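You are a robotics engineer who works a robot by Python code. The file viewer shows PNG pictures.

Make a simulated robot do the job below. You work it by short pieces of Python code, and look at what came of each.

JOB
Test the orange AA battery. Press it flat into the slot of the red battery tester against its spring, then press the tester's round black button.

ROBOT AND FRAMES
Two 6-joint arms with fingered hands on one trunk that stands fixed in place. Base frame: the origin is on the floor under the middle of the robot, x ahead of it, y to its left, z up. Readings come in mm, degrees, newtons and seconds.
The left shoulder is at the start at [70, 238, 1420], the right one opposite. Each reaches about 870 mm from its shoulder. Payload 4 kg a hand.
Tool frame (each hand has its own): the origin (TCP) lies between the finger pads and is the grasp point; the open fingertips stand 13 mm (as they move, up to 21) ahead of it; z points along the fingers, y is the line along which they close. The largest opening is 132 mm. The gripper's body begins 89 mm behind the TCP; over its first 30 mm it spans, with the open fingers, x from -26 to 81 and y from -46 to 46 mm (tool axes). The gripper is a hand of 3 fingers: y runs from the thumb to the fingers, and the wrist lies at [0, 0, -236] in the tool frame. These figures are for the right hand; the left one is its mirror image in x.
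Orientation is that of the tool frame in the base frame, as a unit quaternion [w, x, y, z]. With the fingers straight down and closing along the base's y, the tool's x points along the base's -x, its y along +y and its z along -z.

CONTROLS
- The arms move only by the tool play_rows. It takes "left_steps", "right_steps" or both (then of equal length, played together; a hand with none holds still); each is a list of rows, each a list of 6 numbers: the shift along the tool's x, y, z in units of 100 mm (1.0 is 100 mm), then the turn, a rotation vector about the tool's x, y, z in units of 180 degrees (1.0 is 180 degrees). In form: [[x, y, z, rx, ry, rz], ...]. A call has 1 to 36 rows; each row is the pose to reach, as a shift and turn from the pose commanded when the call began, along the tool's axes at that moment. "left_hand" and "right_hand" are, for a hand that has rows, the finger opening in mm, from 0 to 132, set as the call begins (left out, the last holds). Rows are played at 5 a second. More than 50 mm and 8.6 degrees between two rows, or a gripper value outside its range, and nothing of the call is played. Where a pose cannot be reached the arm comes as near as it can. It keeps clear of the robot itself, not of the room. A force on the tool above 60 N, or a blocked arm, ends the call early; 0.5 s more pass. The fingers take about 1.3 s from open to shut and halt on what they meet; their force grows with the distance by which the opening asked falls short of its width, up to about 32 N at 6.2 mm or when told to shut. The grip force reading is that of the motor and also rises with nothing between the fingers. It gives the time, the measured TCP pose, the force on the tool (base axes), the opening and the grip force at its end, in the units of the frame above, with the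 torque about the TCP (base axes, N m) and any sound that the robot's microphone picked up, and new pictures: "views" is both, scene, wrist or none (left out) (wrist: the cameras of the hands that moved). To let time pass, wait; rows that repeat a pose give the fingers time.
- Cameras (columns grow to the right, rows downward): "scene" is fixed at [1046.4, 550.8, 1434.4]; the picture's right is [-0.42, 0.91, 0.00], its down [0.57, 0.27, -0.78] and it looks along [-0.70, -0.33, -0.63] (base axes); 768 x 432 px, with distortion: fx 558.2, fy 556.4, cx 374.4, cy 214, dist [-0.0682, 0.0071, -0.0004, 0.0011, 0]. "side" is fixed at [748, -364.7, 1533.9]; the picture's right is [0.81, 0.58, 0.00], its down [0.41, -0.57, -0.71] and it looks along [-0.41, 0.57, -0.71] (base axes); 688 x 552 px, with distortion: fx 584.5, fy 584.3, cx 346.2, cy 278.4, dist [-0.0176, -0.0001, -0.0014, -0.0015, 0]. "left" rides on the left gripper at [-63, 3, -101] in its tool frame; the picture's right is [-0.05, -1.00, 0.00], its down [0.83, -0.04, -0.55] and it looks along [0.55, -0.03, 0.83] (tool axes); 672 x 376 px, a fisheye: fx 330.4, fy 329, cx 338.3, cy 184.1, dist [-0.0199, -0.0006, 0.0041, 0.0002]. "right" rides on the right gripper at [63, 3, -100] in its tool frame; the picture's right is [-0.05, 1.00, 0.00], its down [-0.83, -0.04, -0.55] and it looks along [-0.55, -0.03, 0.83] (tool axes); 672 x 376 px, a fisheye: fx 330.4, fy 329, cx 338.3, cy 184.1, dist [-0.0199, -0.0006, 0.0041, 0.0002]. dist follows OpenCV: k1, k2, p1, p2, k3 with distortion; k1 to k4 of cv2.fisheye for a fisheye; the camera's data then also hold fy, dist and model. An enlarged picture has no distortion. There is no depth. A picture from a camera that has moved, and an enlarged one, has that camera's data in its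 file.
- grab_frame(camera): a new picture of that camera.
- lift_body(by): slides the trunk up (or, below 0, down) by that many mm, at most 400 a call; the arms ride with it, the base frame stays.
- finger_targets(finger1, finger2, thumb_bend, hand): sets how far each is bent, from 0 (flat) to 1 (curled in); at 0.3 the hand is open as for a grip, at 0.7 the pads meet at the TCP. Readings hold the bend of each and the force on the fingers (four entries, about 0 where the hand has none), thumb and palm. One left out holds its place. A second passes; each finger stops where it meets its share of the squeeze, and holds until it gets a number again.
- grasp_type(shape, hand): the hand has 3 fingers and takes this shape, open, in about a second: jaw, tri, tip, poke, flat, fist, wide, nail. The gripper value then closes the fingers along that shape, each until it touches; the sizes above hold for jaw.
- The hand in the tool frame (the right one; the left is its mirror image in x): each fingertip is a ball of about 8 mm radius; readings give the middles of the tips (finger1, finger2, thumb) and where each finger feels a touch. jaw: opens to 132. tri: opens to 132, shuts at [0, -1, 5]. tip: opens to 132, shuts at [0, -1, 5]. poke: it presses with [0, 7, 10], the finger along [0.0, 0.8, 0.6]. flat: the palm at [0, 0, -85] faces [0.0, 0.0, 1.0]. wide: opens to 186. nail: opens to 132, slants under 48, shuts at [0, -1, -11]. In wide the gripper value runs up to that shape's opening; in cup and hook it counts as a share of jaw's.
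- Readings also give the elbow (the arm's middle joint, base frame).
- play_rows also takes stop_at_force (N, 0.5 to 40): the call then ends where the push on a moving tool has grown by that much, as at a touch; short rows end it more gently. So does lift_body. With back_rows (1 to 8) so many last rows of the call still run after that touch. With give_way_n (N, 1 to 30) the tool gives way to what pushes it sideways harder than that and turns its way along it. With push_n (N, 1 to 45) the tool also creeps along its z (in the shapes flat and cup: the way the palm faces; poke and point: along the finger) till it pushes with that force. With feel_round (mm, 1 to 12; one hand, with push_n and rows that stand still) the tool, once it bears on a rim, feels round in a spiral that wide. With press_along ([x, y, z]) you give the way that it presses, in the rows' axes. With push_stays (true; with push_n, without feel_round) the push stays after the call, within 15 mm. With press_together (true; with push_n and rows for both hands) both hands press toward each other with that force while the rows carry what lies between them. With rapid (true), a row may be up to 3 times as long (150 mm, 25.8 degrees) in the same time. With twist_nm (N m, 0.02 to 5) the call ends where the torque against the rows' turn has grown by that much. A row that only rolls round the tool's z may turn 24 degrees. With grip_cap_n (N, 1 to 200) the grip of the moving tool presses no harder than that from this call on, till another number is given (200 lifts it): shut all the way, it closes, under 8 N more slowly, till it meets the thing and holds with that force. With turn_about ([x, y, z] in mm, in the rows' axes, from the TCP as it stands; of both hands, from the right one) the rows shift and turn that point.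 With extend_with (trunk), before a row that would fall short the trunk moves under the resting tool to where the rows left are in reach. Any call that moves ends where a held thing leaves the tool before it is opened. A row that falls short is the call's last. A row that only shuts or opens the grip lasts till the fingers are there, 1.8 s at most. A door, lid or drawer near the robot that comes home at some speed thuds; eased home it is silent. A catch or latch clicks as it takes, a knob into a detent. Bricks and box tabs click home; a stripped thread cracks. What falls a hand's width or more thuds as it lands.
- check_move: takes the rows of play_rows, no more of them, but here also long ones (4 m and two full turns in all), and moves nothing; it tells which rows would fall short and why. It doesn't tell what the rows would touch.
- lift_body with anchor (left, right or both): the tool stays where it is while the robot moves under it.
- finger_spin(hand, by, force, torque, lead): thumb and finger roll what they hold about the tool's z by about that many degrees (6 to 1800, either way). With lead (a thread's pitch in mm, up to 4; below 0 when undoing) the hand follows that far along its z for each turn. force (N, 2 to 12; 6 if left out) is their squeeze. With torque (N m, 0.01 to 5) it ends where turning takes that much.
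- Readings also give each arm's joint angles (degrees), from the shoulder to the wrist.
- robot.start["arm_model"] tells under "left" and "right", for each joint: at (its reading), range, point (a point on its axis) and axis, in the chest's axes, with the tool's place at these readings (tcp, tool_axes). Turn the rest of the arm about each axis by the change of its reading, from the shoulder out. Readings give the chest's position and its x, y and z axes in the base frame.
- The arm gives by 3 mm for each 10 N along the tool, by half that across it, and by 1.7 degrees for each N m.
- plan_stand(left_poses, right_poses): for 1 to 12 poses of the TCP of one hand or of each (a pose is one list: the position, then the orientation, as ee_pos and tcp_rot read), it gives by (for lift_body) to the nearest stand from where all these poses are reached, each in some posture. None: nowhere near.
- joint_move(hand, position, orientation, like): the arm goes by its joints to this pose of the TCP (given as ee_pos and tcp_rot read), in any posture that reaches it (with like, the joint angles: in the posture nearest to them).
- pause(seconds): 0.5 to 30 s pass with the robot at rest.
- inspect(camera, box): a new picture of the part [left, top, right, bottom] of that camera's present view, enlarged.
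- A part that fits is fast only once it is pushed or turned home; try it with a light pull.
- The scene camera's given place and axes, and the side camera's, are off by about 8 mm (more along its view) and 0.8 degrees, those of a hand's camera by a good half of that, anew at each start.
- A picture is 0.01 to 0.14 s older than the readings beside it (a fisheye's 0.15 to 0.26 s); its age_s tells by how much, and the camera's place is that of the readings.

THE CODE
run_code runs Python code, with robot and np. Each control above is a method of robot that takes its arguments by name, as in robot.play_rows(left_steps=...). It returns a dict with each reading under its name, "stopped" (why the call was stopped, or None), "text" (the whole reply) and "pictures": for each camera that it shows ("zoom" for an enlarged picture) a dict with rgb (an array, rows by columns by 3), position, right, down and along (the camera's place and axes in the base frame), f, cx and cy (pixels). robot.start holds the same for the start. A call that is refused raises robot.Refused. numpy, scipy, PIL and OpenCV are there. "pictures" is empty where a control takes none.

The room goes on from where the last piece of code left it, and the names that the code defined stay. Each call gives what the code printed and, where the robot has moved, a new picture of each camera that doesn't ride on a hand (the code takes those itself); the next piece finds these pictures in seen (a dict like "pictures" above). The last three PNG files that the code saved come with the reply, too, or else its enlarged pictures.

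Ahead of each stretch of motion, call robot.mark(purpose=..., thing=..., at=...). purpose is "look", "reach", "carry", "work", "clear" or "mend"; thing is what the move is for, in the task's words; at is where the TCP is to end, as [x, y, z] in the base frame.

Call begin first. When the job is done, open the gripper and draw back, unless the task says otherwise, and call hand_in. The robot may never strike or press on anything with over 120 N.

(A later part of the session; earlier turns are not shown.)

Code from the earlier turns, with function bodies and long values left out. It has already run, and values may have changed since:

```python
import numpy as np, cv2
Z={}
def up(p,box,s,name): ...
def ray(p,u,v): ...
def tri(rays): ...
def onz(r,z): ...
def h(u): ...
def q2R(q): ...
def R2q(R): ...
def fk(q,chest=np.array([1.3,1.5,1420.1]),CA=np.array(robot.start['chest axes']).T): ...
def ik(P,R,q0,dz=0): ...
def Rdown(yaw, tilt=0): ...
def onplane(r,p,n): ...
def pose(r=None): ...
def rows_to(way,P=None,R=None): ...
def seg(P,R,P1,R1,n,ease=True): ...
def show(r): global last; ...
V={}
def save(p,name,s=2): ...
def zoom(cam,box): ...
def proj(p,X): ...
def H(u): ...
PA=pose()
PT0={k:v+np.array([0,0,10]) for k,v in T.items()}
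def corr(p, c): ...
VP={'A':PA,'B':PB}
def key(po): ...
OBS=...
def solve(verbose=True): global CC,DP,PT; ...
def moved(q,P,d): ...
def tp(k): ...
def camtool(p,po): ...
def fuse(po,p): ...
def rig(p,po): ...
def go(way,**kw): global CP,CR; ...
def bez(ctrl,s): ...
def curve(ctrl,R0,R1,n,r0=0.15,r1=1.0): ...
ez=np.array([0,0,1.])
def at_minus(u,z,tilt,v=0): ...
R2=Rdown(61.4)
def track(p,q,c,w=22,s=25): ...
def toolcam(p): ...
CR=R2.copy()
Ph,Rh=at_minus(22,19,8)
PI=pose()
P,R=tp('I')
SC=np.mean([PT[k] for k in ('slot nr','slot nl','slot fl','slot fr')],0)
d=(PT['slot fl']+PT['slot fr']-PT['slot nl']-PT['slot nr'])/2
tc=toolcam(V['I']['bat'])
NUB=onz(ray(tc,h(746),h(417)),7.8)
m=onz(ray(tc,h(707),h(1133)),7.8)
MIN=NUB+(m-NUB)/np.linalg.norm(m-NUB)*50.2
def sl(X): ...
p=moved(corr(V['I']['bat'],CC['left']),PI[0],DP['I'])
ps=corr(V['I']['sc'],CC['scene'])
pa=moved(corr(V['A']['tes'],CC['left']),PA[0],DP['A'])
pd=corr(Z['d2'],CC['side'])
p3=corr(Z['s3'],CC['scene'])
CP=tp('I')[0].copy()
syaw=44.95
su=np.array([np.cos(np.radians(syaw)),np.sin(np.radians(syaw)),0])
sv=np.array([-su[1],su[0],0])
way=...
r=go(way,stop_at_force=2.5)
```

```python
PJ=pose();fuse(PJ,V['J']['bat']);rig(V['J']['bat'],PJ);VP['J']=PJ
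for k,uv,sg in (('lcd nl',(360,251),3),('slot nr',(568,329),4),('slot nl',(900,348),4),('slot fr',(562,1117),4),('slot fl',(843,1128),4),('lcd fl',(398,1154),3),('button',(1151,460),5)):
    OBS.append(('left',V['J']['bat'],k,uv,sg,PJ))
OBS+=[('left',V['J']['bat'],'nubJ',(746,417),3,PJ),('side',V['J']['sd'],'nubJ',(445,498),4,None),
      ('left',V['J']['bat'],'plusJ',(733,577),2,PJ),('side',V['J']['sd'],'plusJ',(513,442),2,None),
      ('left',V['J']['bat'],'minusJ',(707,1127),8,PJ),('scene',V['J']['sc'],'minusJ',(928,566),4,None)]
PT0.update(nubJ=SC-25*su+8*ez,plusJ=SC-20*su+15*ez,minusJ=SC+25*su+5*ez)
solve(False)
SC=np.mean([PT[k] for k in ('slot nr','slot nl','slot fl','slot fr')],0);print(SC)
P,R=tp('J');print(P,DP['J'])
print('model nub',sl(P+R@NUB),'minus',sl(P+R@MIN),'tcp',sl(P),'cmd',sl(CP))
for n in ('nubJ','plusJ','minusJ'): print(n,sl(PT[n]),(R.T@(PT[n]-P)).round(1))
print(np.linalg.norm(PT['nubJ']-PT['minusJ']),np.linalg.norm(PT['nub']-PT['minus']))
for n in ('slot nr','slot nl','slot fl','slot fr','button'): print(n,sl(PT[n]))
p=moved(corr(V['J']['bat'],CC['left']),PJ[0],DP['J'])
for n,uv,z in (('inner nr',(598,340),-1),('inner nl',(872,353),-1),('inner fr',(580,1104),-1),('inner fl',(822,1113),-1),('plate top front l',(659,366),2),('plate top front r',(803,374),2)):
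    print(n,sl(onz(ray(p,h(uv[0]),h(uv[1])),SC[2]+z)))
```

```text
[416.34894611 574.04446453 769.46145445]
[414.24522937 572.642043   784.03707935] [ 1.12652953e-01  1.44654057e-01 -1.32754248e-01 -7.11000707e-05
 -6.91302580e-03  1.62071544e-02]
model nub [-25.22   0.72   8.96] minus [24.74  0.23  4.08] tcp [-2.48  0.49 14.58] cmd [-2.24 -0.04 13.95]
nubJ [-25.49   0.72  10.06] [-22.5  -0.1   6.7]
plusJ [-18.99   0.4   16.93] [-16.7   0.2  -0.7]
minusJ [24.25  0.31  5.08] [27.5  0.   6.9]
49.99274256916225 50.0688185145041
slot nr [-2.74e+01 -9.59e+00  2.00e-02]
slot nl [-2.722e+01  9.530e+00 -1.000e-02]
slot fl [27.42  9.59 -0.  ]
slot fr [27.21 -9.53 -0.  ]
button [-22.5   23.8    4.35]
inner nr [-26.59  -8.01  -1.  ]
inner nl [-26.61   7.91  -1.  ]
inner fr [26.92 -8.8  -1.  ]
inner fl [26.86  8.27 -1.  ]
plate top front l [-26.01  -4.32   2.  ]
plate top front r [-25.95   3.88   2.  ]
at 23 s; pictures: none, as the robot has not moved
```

```python
way=[(CP+0.35*su*min(1,k/2)-0.5*sv*min(1,k/2)-ez*0.7*k,CR) for k in (1,2,3,4)]
r=go(way+[way[-1]],stop_at_force=2.0)
V['K']=dict(r=r,bat=zoom('left',[225,55,425,255]),sd=zoom('side',[450,190,510,245]),sc=zoom('scene',[525,298,595,352]))
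save(V['K']['bat'],'a.png');save(V['K']['sd'],'b.png');save(V['K']['sc'],'c.png')
```

```text
time_s: 24.3
left_ee_pos: [414.4, 571.4, 784.7]
left_tcp_rot: [0.02, 0.924, 0.38, -0.044]
left_wrist_force: [0.0, -0.1, 0.4]
left_torque: [0.0, -0.03, 0.01]
left_grip_width: 11.3
left_gripper_force: 8.2
left_shape: jaw
left_bend: [0.67, 0.67, 0.67]
left_finger forces: [3.3, 4.2, 0.1, 0.1, 6.6, 0.0]
left_fingertips: [[-11.6, 14.9, 5.3], [11.3, 14.5, 4.8], [0.1, -13.0, 4.6]]
left_touch: [[-11.1, 8.2, 6.4], [13.4, 8.5, 8.0], [0.3, -6.4, 6.2]]
left_joint angles: [10.5, 46.9, 0.0, 65.3, 48.9, -88.2, -63.4]
left_elbow: [138.5, 473.5, 1078.7]
left joints allow a turn about the tool's z of: [100.0, -230.0]
trunk travel left (down, up): [-735.0, 205.0]
chest position: [3.2, 1.4, 1288.3]
stopped in row 2 (left hand): the force on the tool changed by as much as was asked; the commanded pose now lies on the row's line, as far along as the tool got
stopped stopped in row 2 (left hand): the force on the tool changed by as much as was asked; the commanded pose now lies on the row's line, as far along as the tool got cmd [414.8 572.4 783.4]
at 24 s; pictures: scene, side, a.png, b.png, c.png
```

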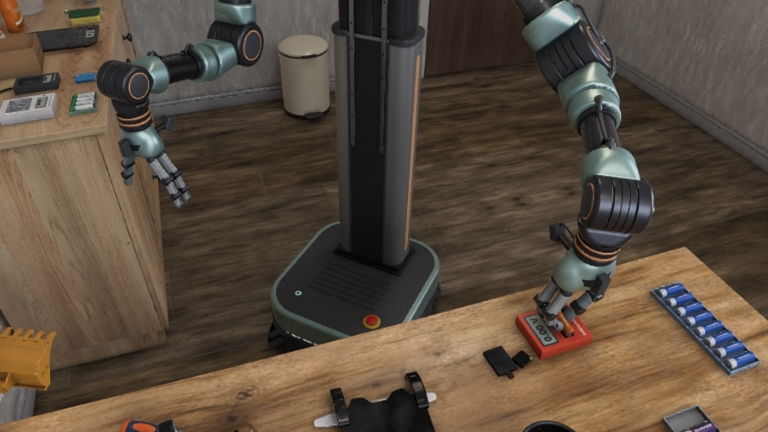

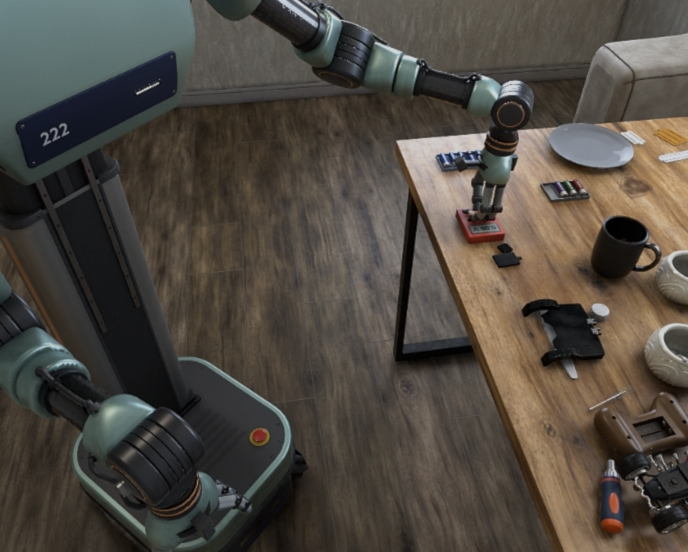

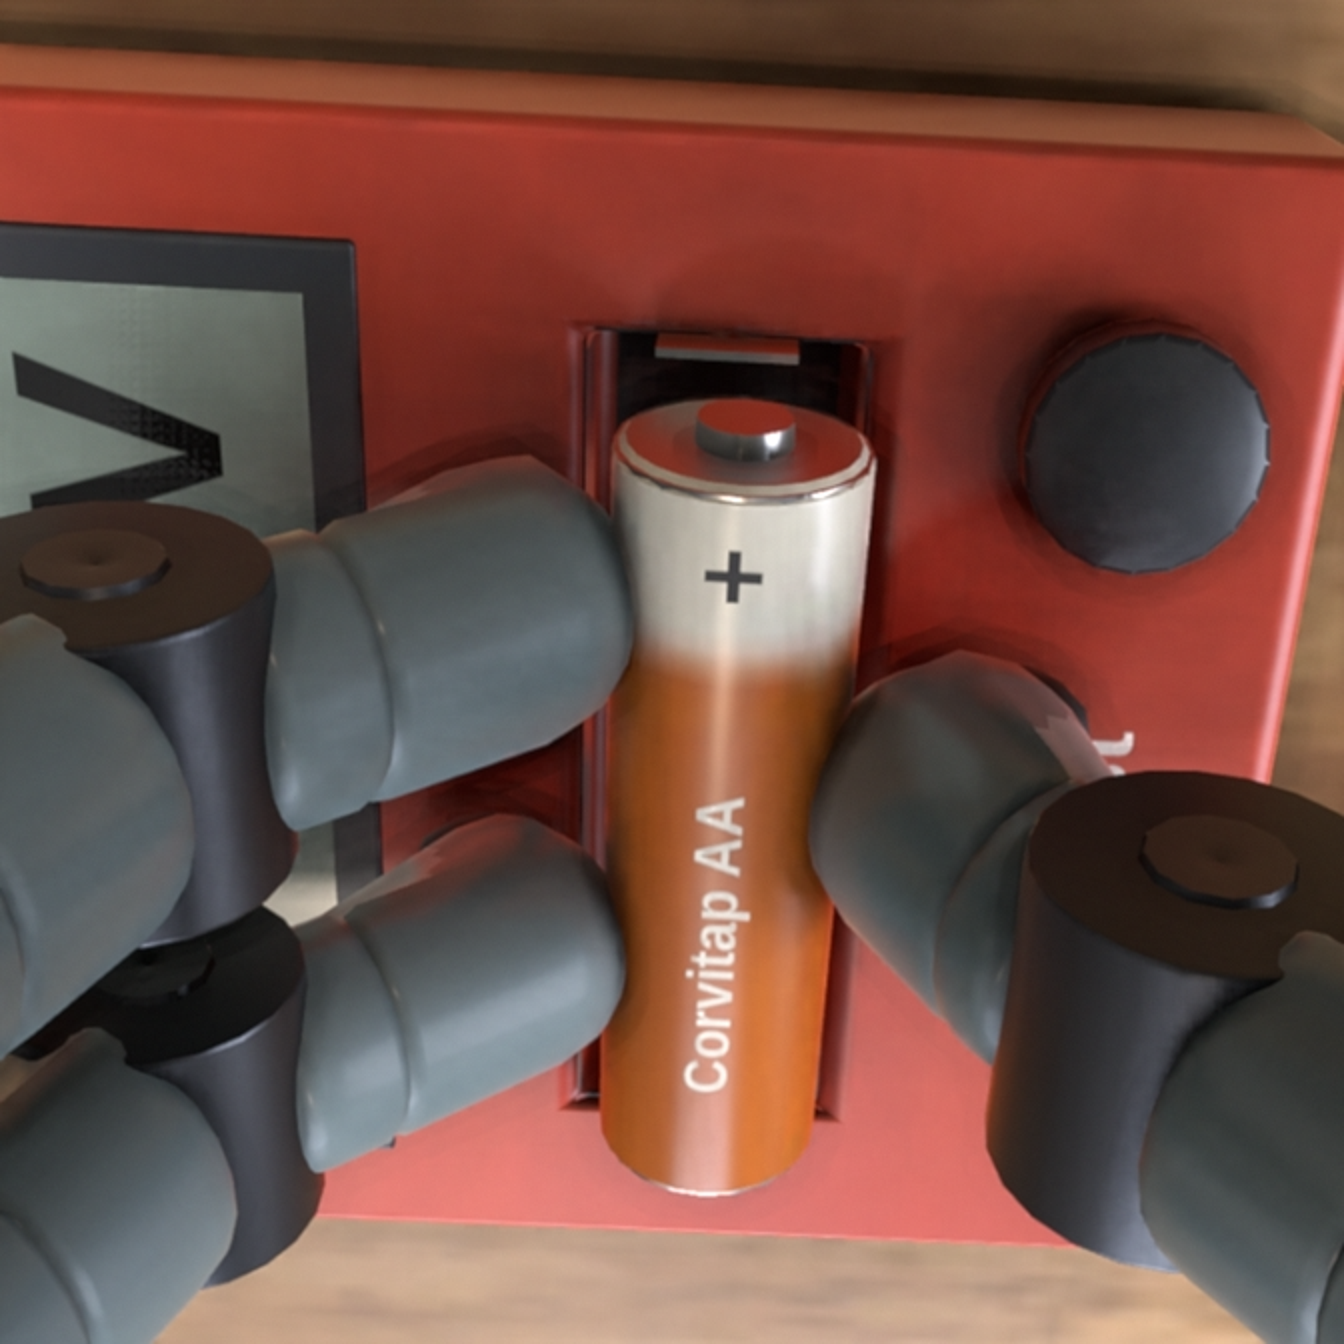

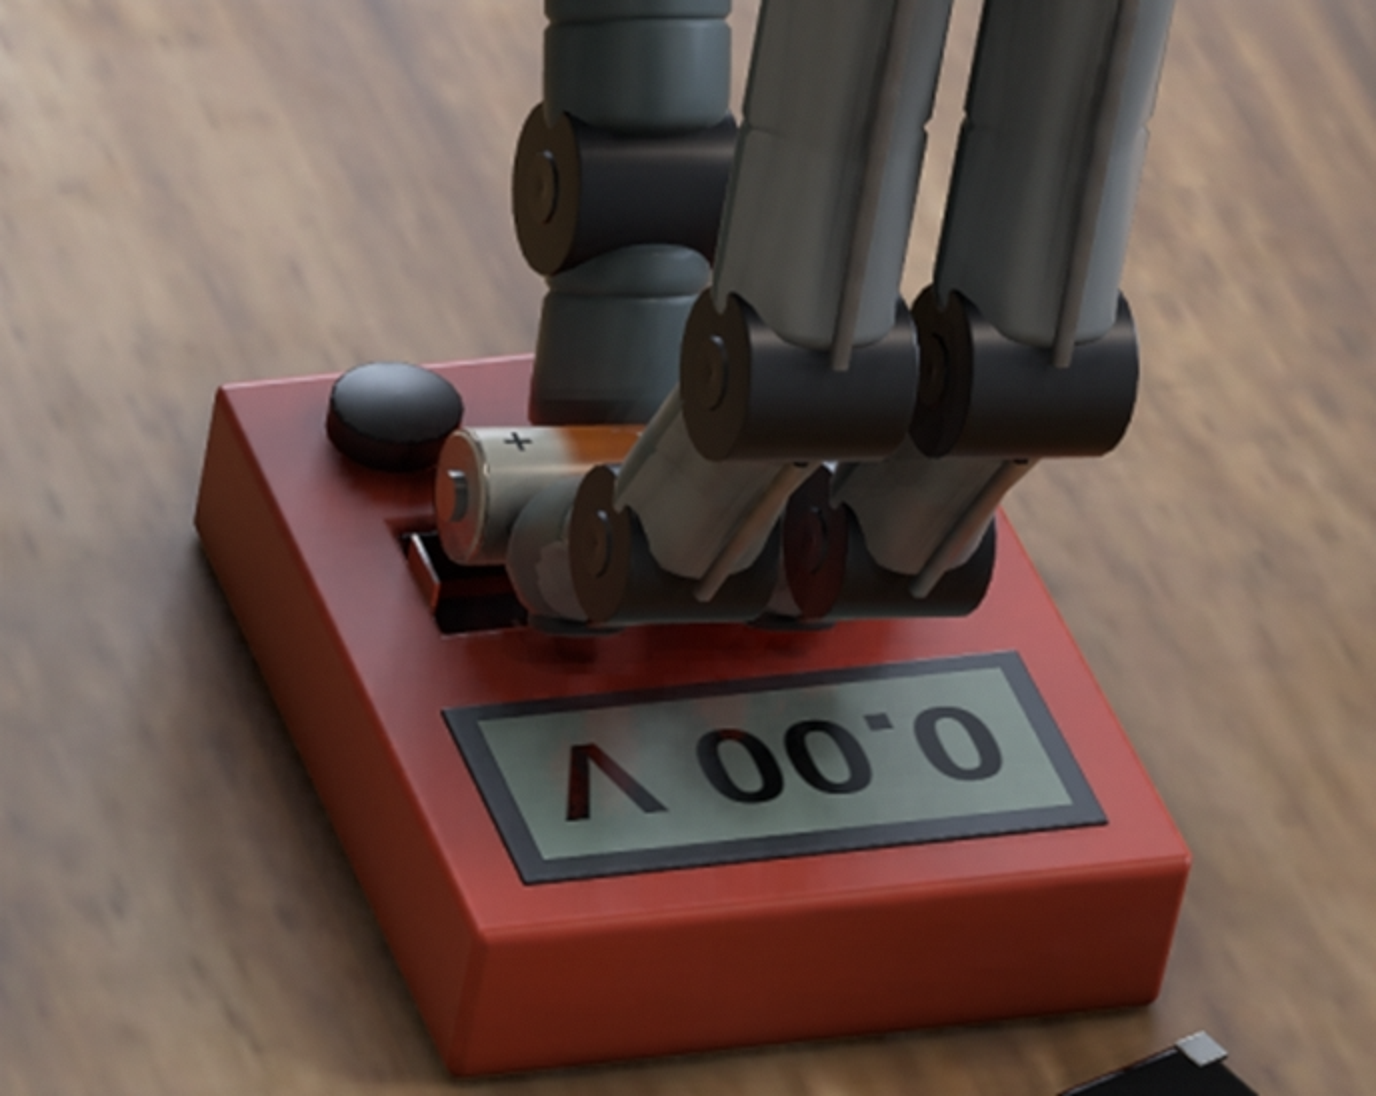

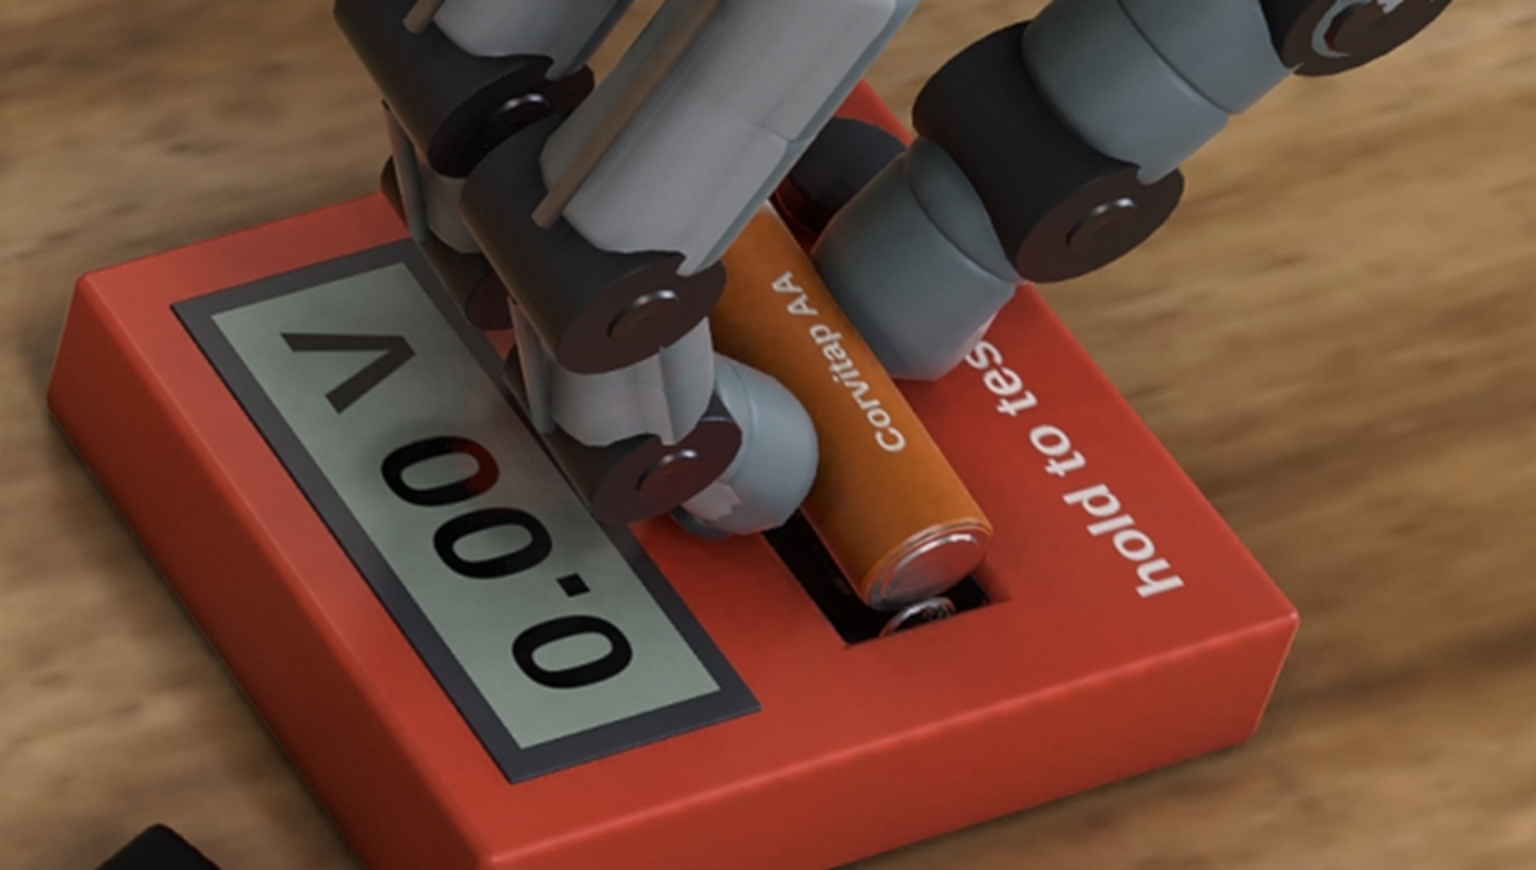

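```python
r=robot.play_rows(left_steps=[[0,0,0,0,0,0],[0,0,-0.005,0,0,0],[0,0,-0.01,0,0,0]],left_hand=20);show(r)
V['L']=dict(r=r,bat=zoom('left',[225,55,425,255]),sd=zoom('side',[450,190,510,245]),sc=zoom('scene',[525,298,595,352]))
save(V['L']['bat'],'a.png');save(V['L']['sd'],'b.png');save(V['L']['sc'],'c.png')
```

```text
time_s: 25.9
left_ee_pos: [414.3, 572.5, 786.2]
left_tcp_rot: [0.02, 0.924, 0.38, -0.044]
left_wrist_force: [-0.5, -0.1, 1.0]
left_torque: [-0.03, -0.02, -0.01]
left_grip_width: 20.4
left_gripper_force: 0.1
left_shape: jaw
left_bend: [0.65, 0.64, 0.64]
left_finger forces: [0.0, 0.7, 0.1, 0.0, 0.0, 0.0]
left_fingertips: [[-11.8, 17.0, 4.9], [11.5, 18.4, 5.0], [0.2, -18.7, 4.5]]
left_touch: [-, [15.7, 17.2, 14.2], -]
left_joint angles: [10.5, 46.9, 0.0, 65.4, 49.0, -88.3, -63.4]
left_elbow: [138.5, 473.5, 1078.7]
left joints allow a turn about the tool's z of: [100.0, -230.0]
trunk travel left (down, up): [-735.0, 205.0]
chest position: [3.3, 1.5, 1288.3]
at 26 s; pictures: scene, side, a.png, b.png, c.png
```

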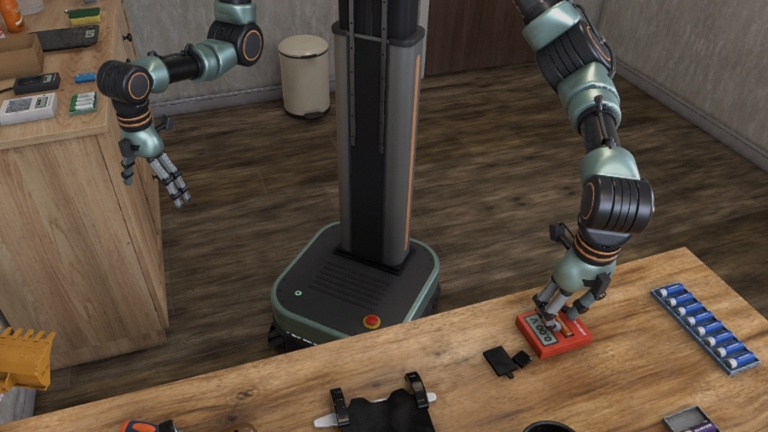

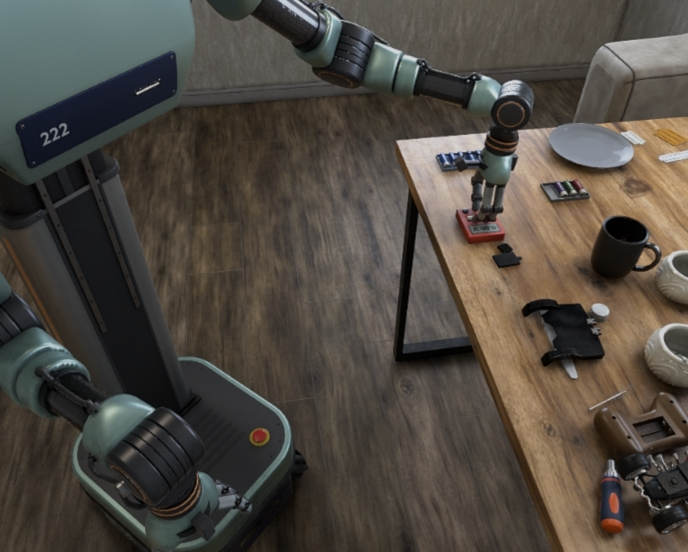

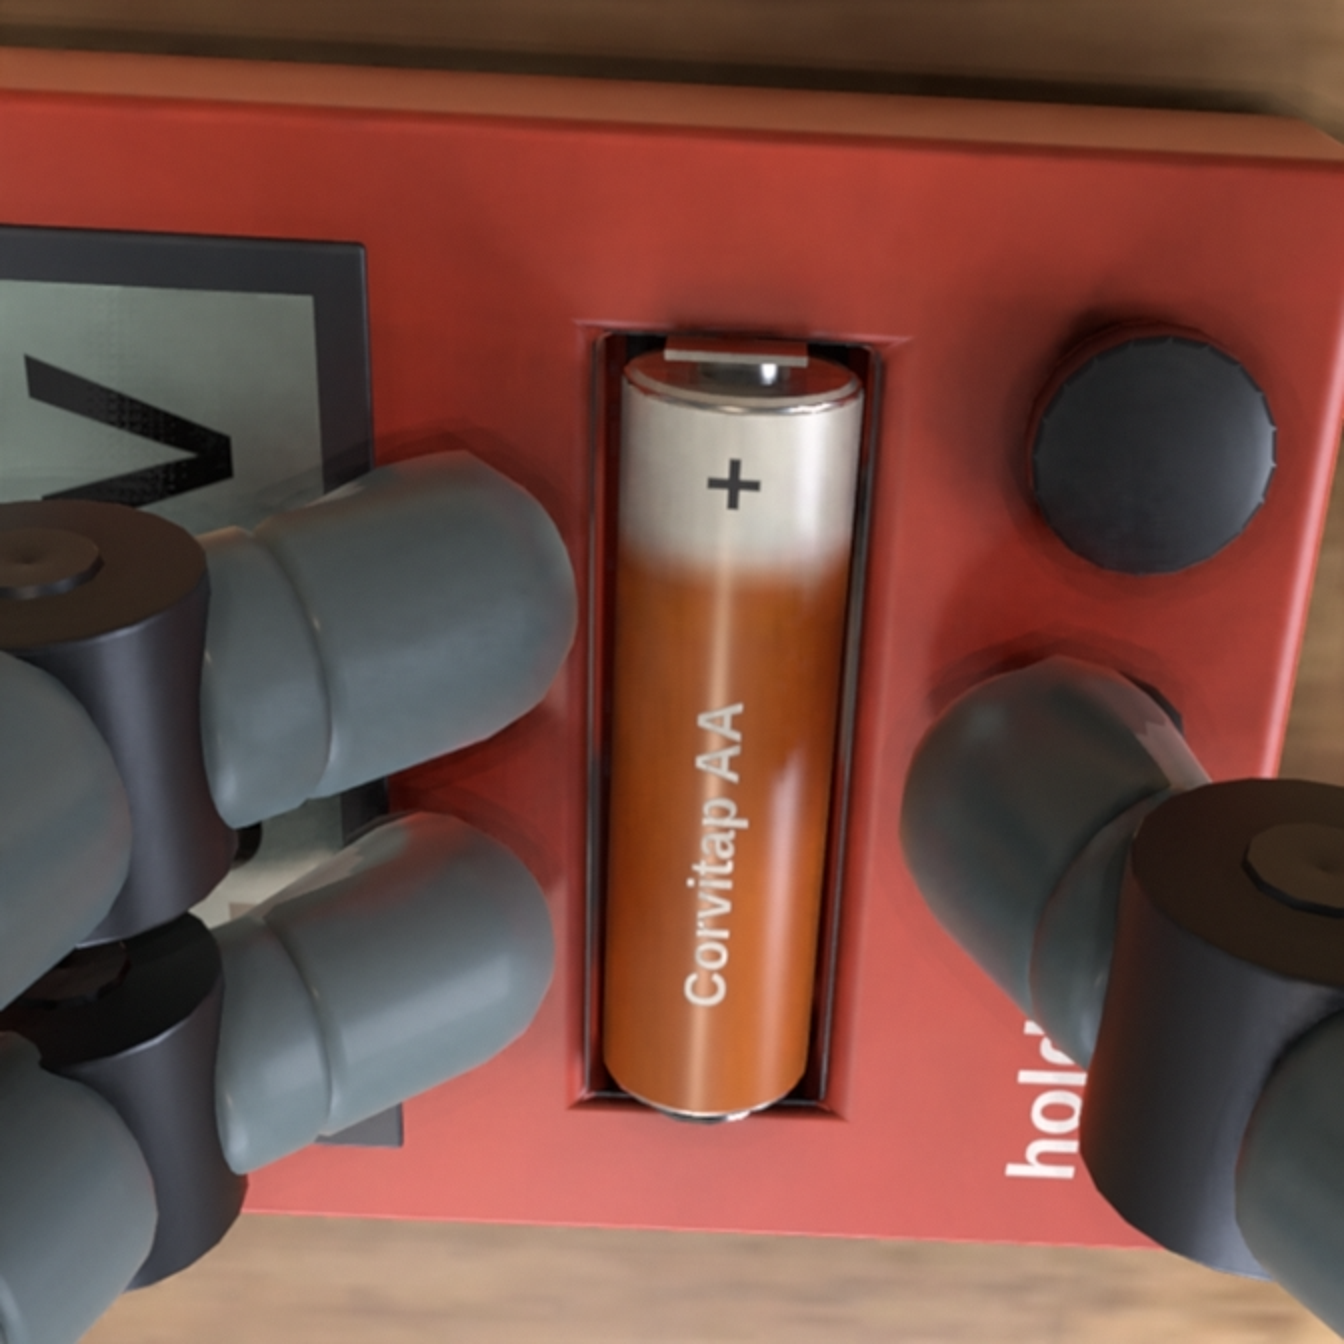

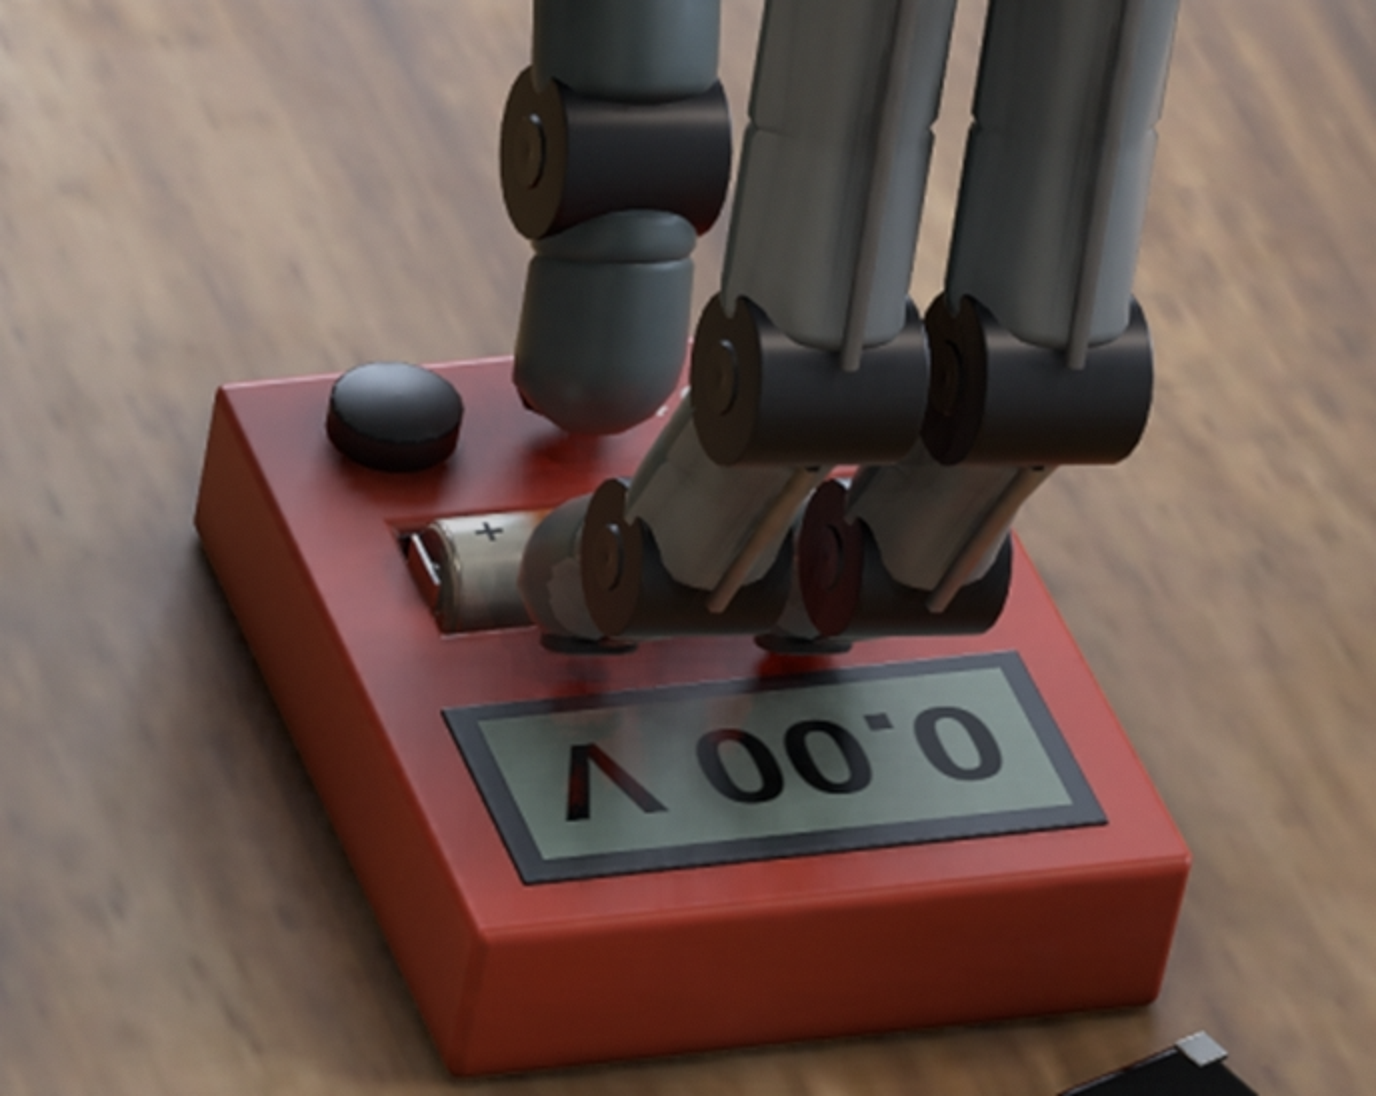

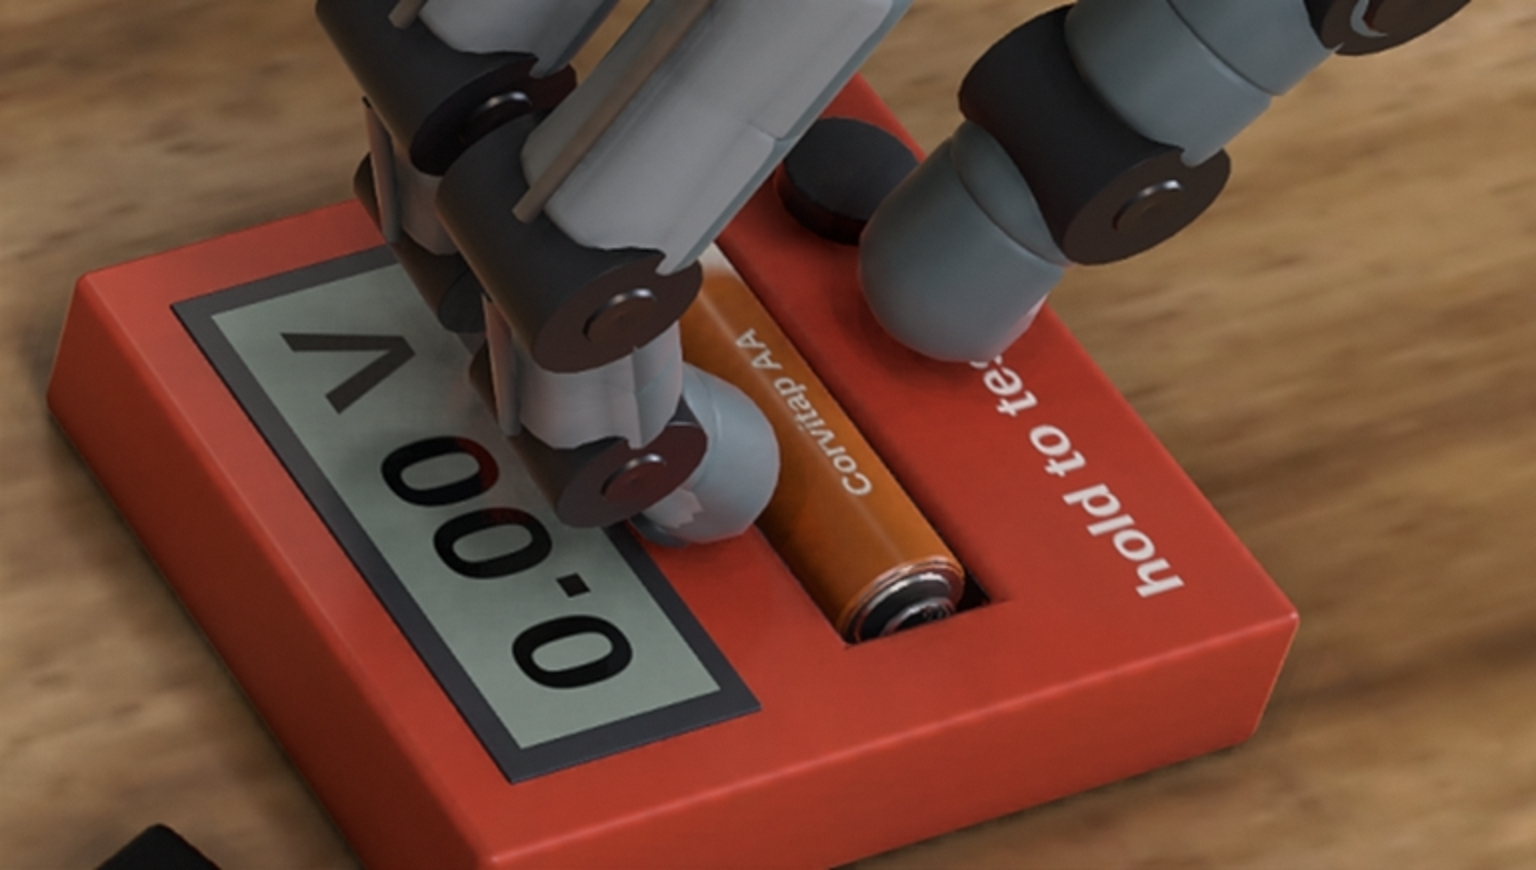

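```python
PL=pose();fuse(PL,V['L']['bat']);rig(V['L']['bat'],PL);VP['L']=PL
for k,uv,sg in (('lcd nl',(366,243),3),('slot nr',(574,318),4),('slot nl',(908,338),4),('slot fr',(568,1109),4),('slot fl',(848,1120),4),('lcd fl',(403,1146),3),('button',(1154,454),5)):
    OBS.append(('left',V['L']['bat'],k,uv,sg,PL))
OBS+=[('left',V['L']['bat'],'plusL',(733,484),2,PL),('side',V['L']['sd'],'plusL',(488,531),2,None),
      ('left',V['L']['bat'],'CL',(706,989),3,PL),('scene',V['L']['sc'],'CL',(855,484),3,None),
      ('left',V['J']['bat'],'CJ',(706,1075),3,PJ),('scene',V['J']['sc'],'CJ',(884,436),3,None)]
PT0.update(plusL=SC-20*su+7*ez,CL=SC+12*su+7*ez,CJ=SC+12*su+12*ez)
solve(False)
SC=np.mean([PT[k] for k in ('slot nr','slot nl','slot fl','slot fr')],0);print(SC)
for n in ('plusL','CL','plusJ','CJ','button'): print(n,sl(PT[n]))
print(sl(tp('L')[0]),sl(tp('J')[0]))
```

```text
[416.39908824 574.10191373 769.6220398 ]
plusL [-20.02  -0.12   5.75]
CL [13.68 -0.56  5.5 ]
plusJ [-18.99   0.41  16.93]
CJ [14.45  0.02 13.34]
button [-22.5   23.8    4.38]
[-2.1   0.22 14.97] [-2.49  0.52 14.59]
at 26 s; pictures: none, as the robot has not moved
```

```python
CP=tp('L')[0].copy();Rf=Rdown(syaw)
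top=SC-0.5*su-0.2*sv+22.5*ez
robot.mark(purpose='work',thing='orange AA battery',at=[float(x) for x in SC-0.5*su+16*ez])
Rm=lambda t:Rdown(syaw,-t)
way=[(CP+6*ez,Rm(4.5)),(top+0.7*ez-0.8*su,Rm(2.5)),(top,Rm(1)),(top-2*ez,Rf),(top-3.5*ez,Rf)]
r=go(way,left_hand=0,grip_cap_n=16)
r=robot.play_rows(left_steps=[[0,0,0,0,0,0]]*8,push_n=20);show(r)
V['M']=dict(r=r,bat=zoom('left',[225,55,425,255]),sd=zoom('side',[450,190,510,245]),sc=zoom('scene',[525,298,595,352]))
save(V['M']['bat'],'a.png');save(V['M']['sd'],'b.png');save(V['M']['sc'],'c.png')
```

```text
time_s: 27.4
left_ee_pos: [416.2, 571.6, 791.4]
left_tcp_rot: [0.003, 0.925, 0.38, 0.0]
left_wrist_force: [0.1, -0.3, -0.1]
left_torque: [0.0, -0.02, 0.01]
left_grip_width: 0.0
left_gripper_force: 15.7
left_shape: jaw
left_bend: [0.72, 0.72, 0.7]
left_finger forces: [0.0, 0.0, 0.1, 0.0, 0.0, 0.0]
left_fingertips: [[-12.3, 3.6, 3.4], [12.0, 2.7, 4.4], [0.3, -4.3, 3.5]]
left_joint angles: [4.1, 49.7, 0.0, 73.5, 50.2, -83.2, -57.9]
left_elbow: [117.3, 480.3, 1086.9]
left joints allow a turn about the tool's z of: [110.0, -230.0]
trunk travel left (down, up): [-735.0, 205.0]
chest position: [3.2, 1.6, 1288.3]
stopped None cmd [416.2 573.6 788.6]
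time_s: 29.1
left_ee_pos: [416.7, 572.3, 787.1]
left_tcp_rot: [0.0, 0.925, 0.379, 0.003]
left_wrist_force: [-2.6, -0.2, 19.6]
left_mean force: [-1.54, -0.59, 15.46]
left_torque: [0.02, 0.0, 0.0]
left_grip_width: 0.0
left_gripper_force: 15.7
left_shape: jaw
left_bend: [0.72, 0.73, 0.7]
left_finger forces: [0.1, 0.1, 0.0, 0.0, 0.0, 0.0]
left_fingertips: [[-12.3, 2.8, 2.1], [12.9, 2.5, 3.7], [0.5, -1.4, 2.0]]
left_joint angles: [5.0, 48.6, 0.0, 72.0, 48.8, -82.8, -58.9]
left_elbow: [119.4, 477.7, 1080.9]
left joints allow a turn about the tool's z of: [110.0, -230.0]
trunk travel left (down, up): [-735.0, 205.0]
chest position: [-0.2, -1.9, 1290.6]
at 29 s; pictures: scene, side, a.png, b.png, c.png
```

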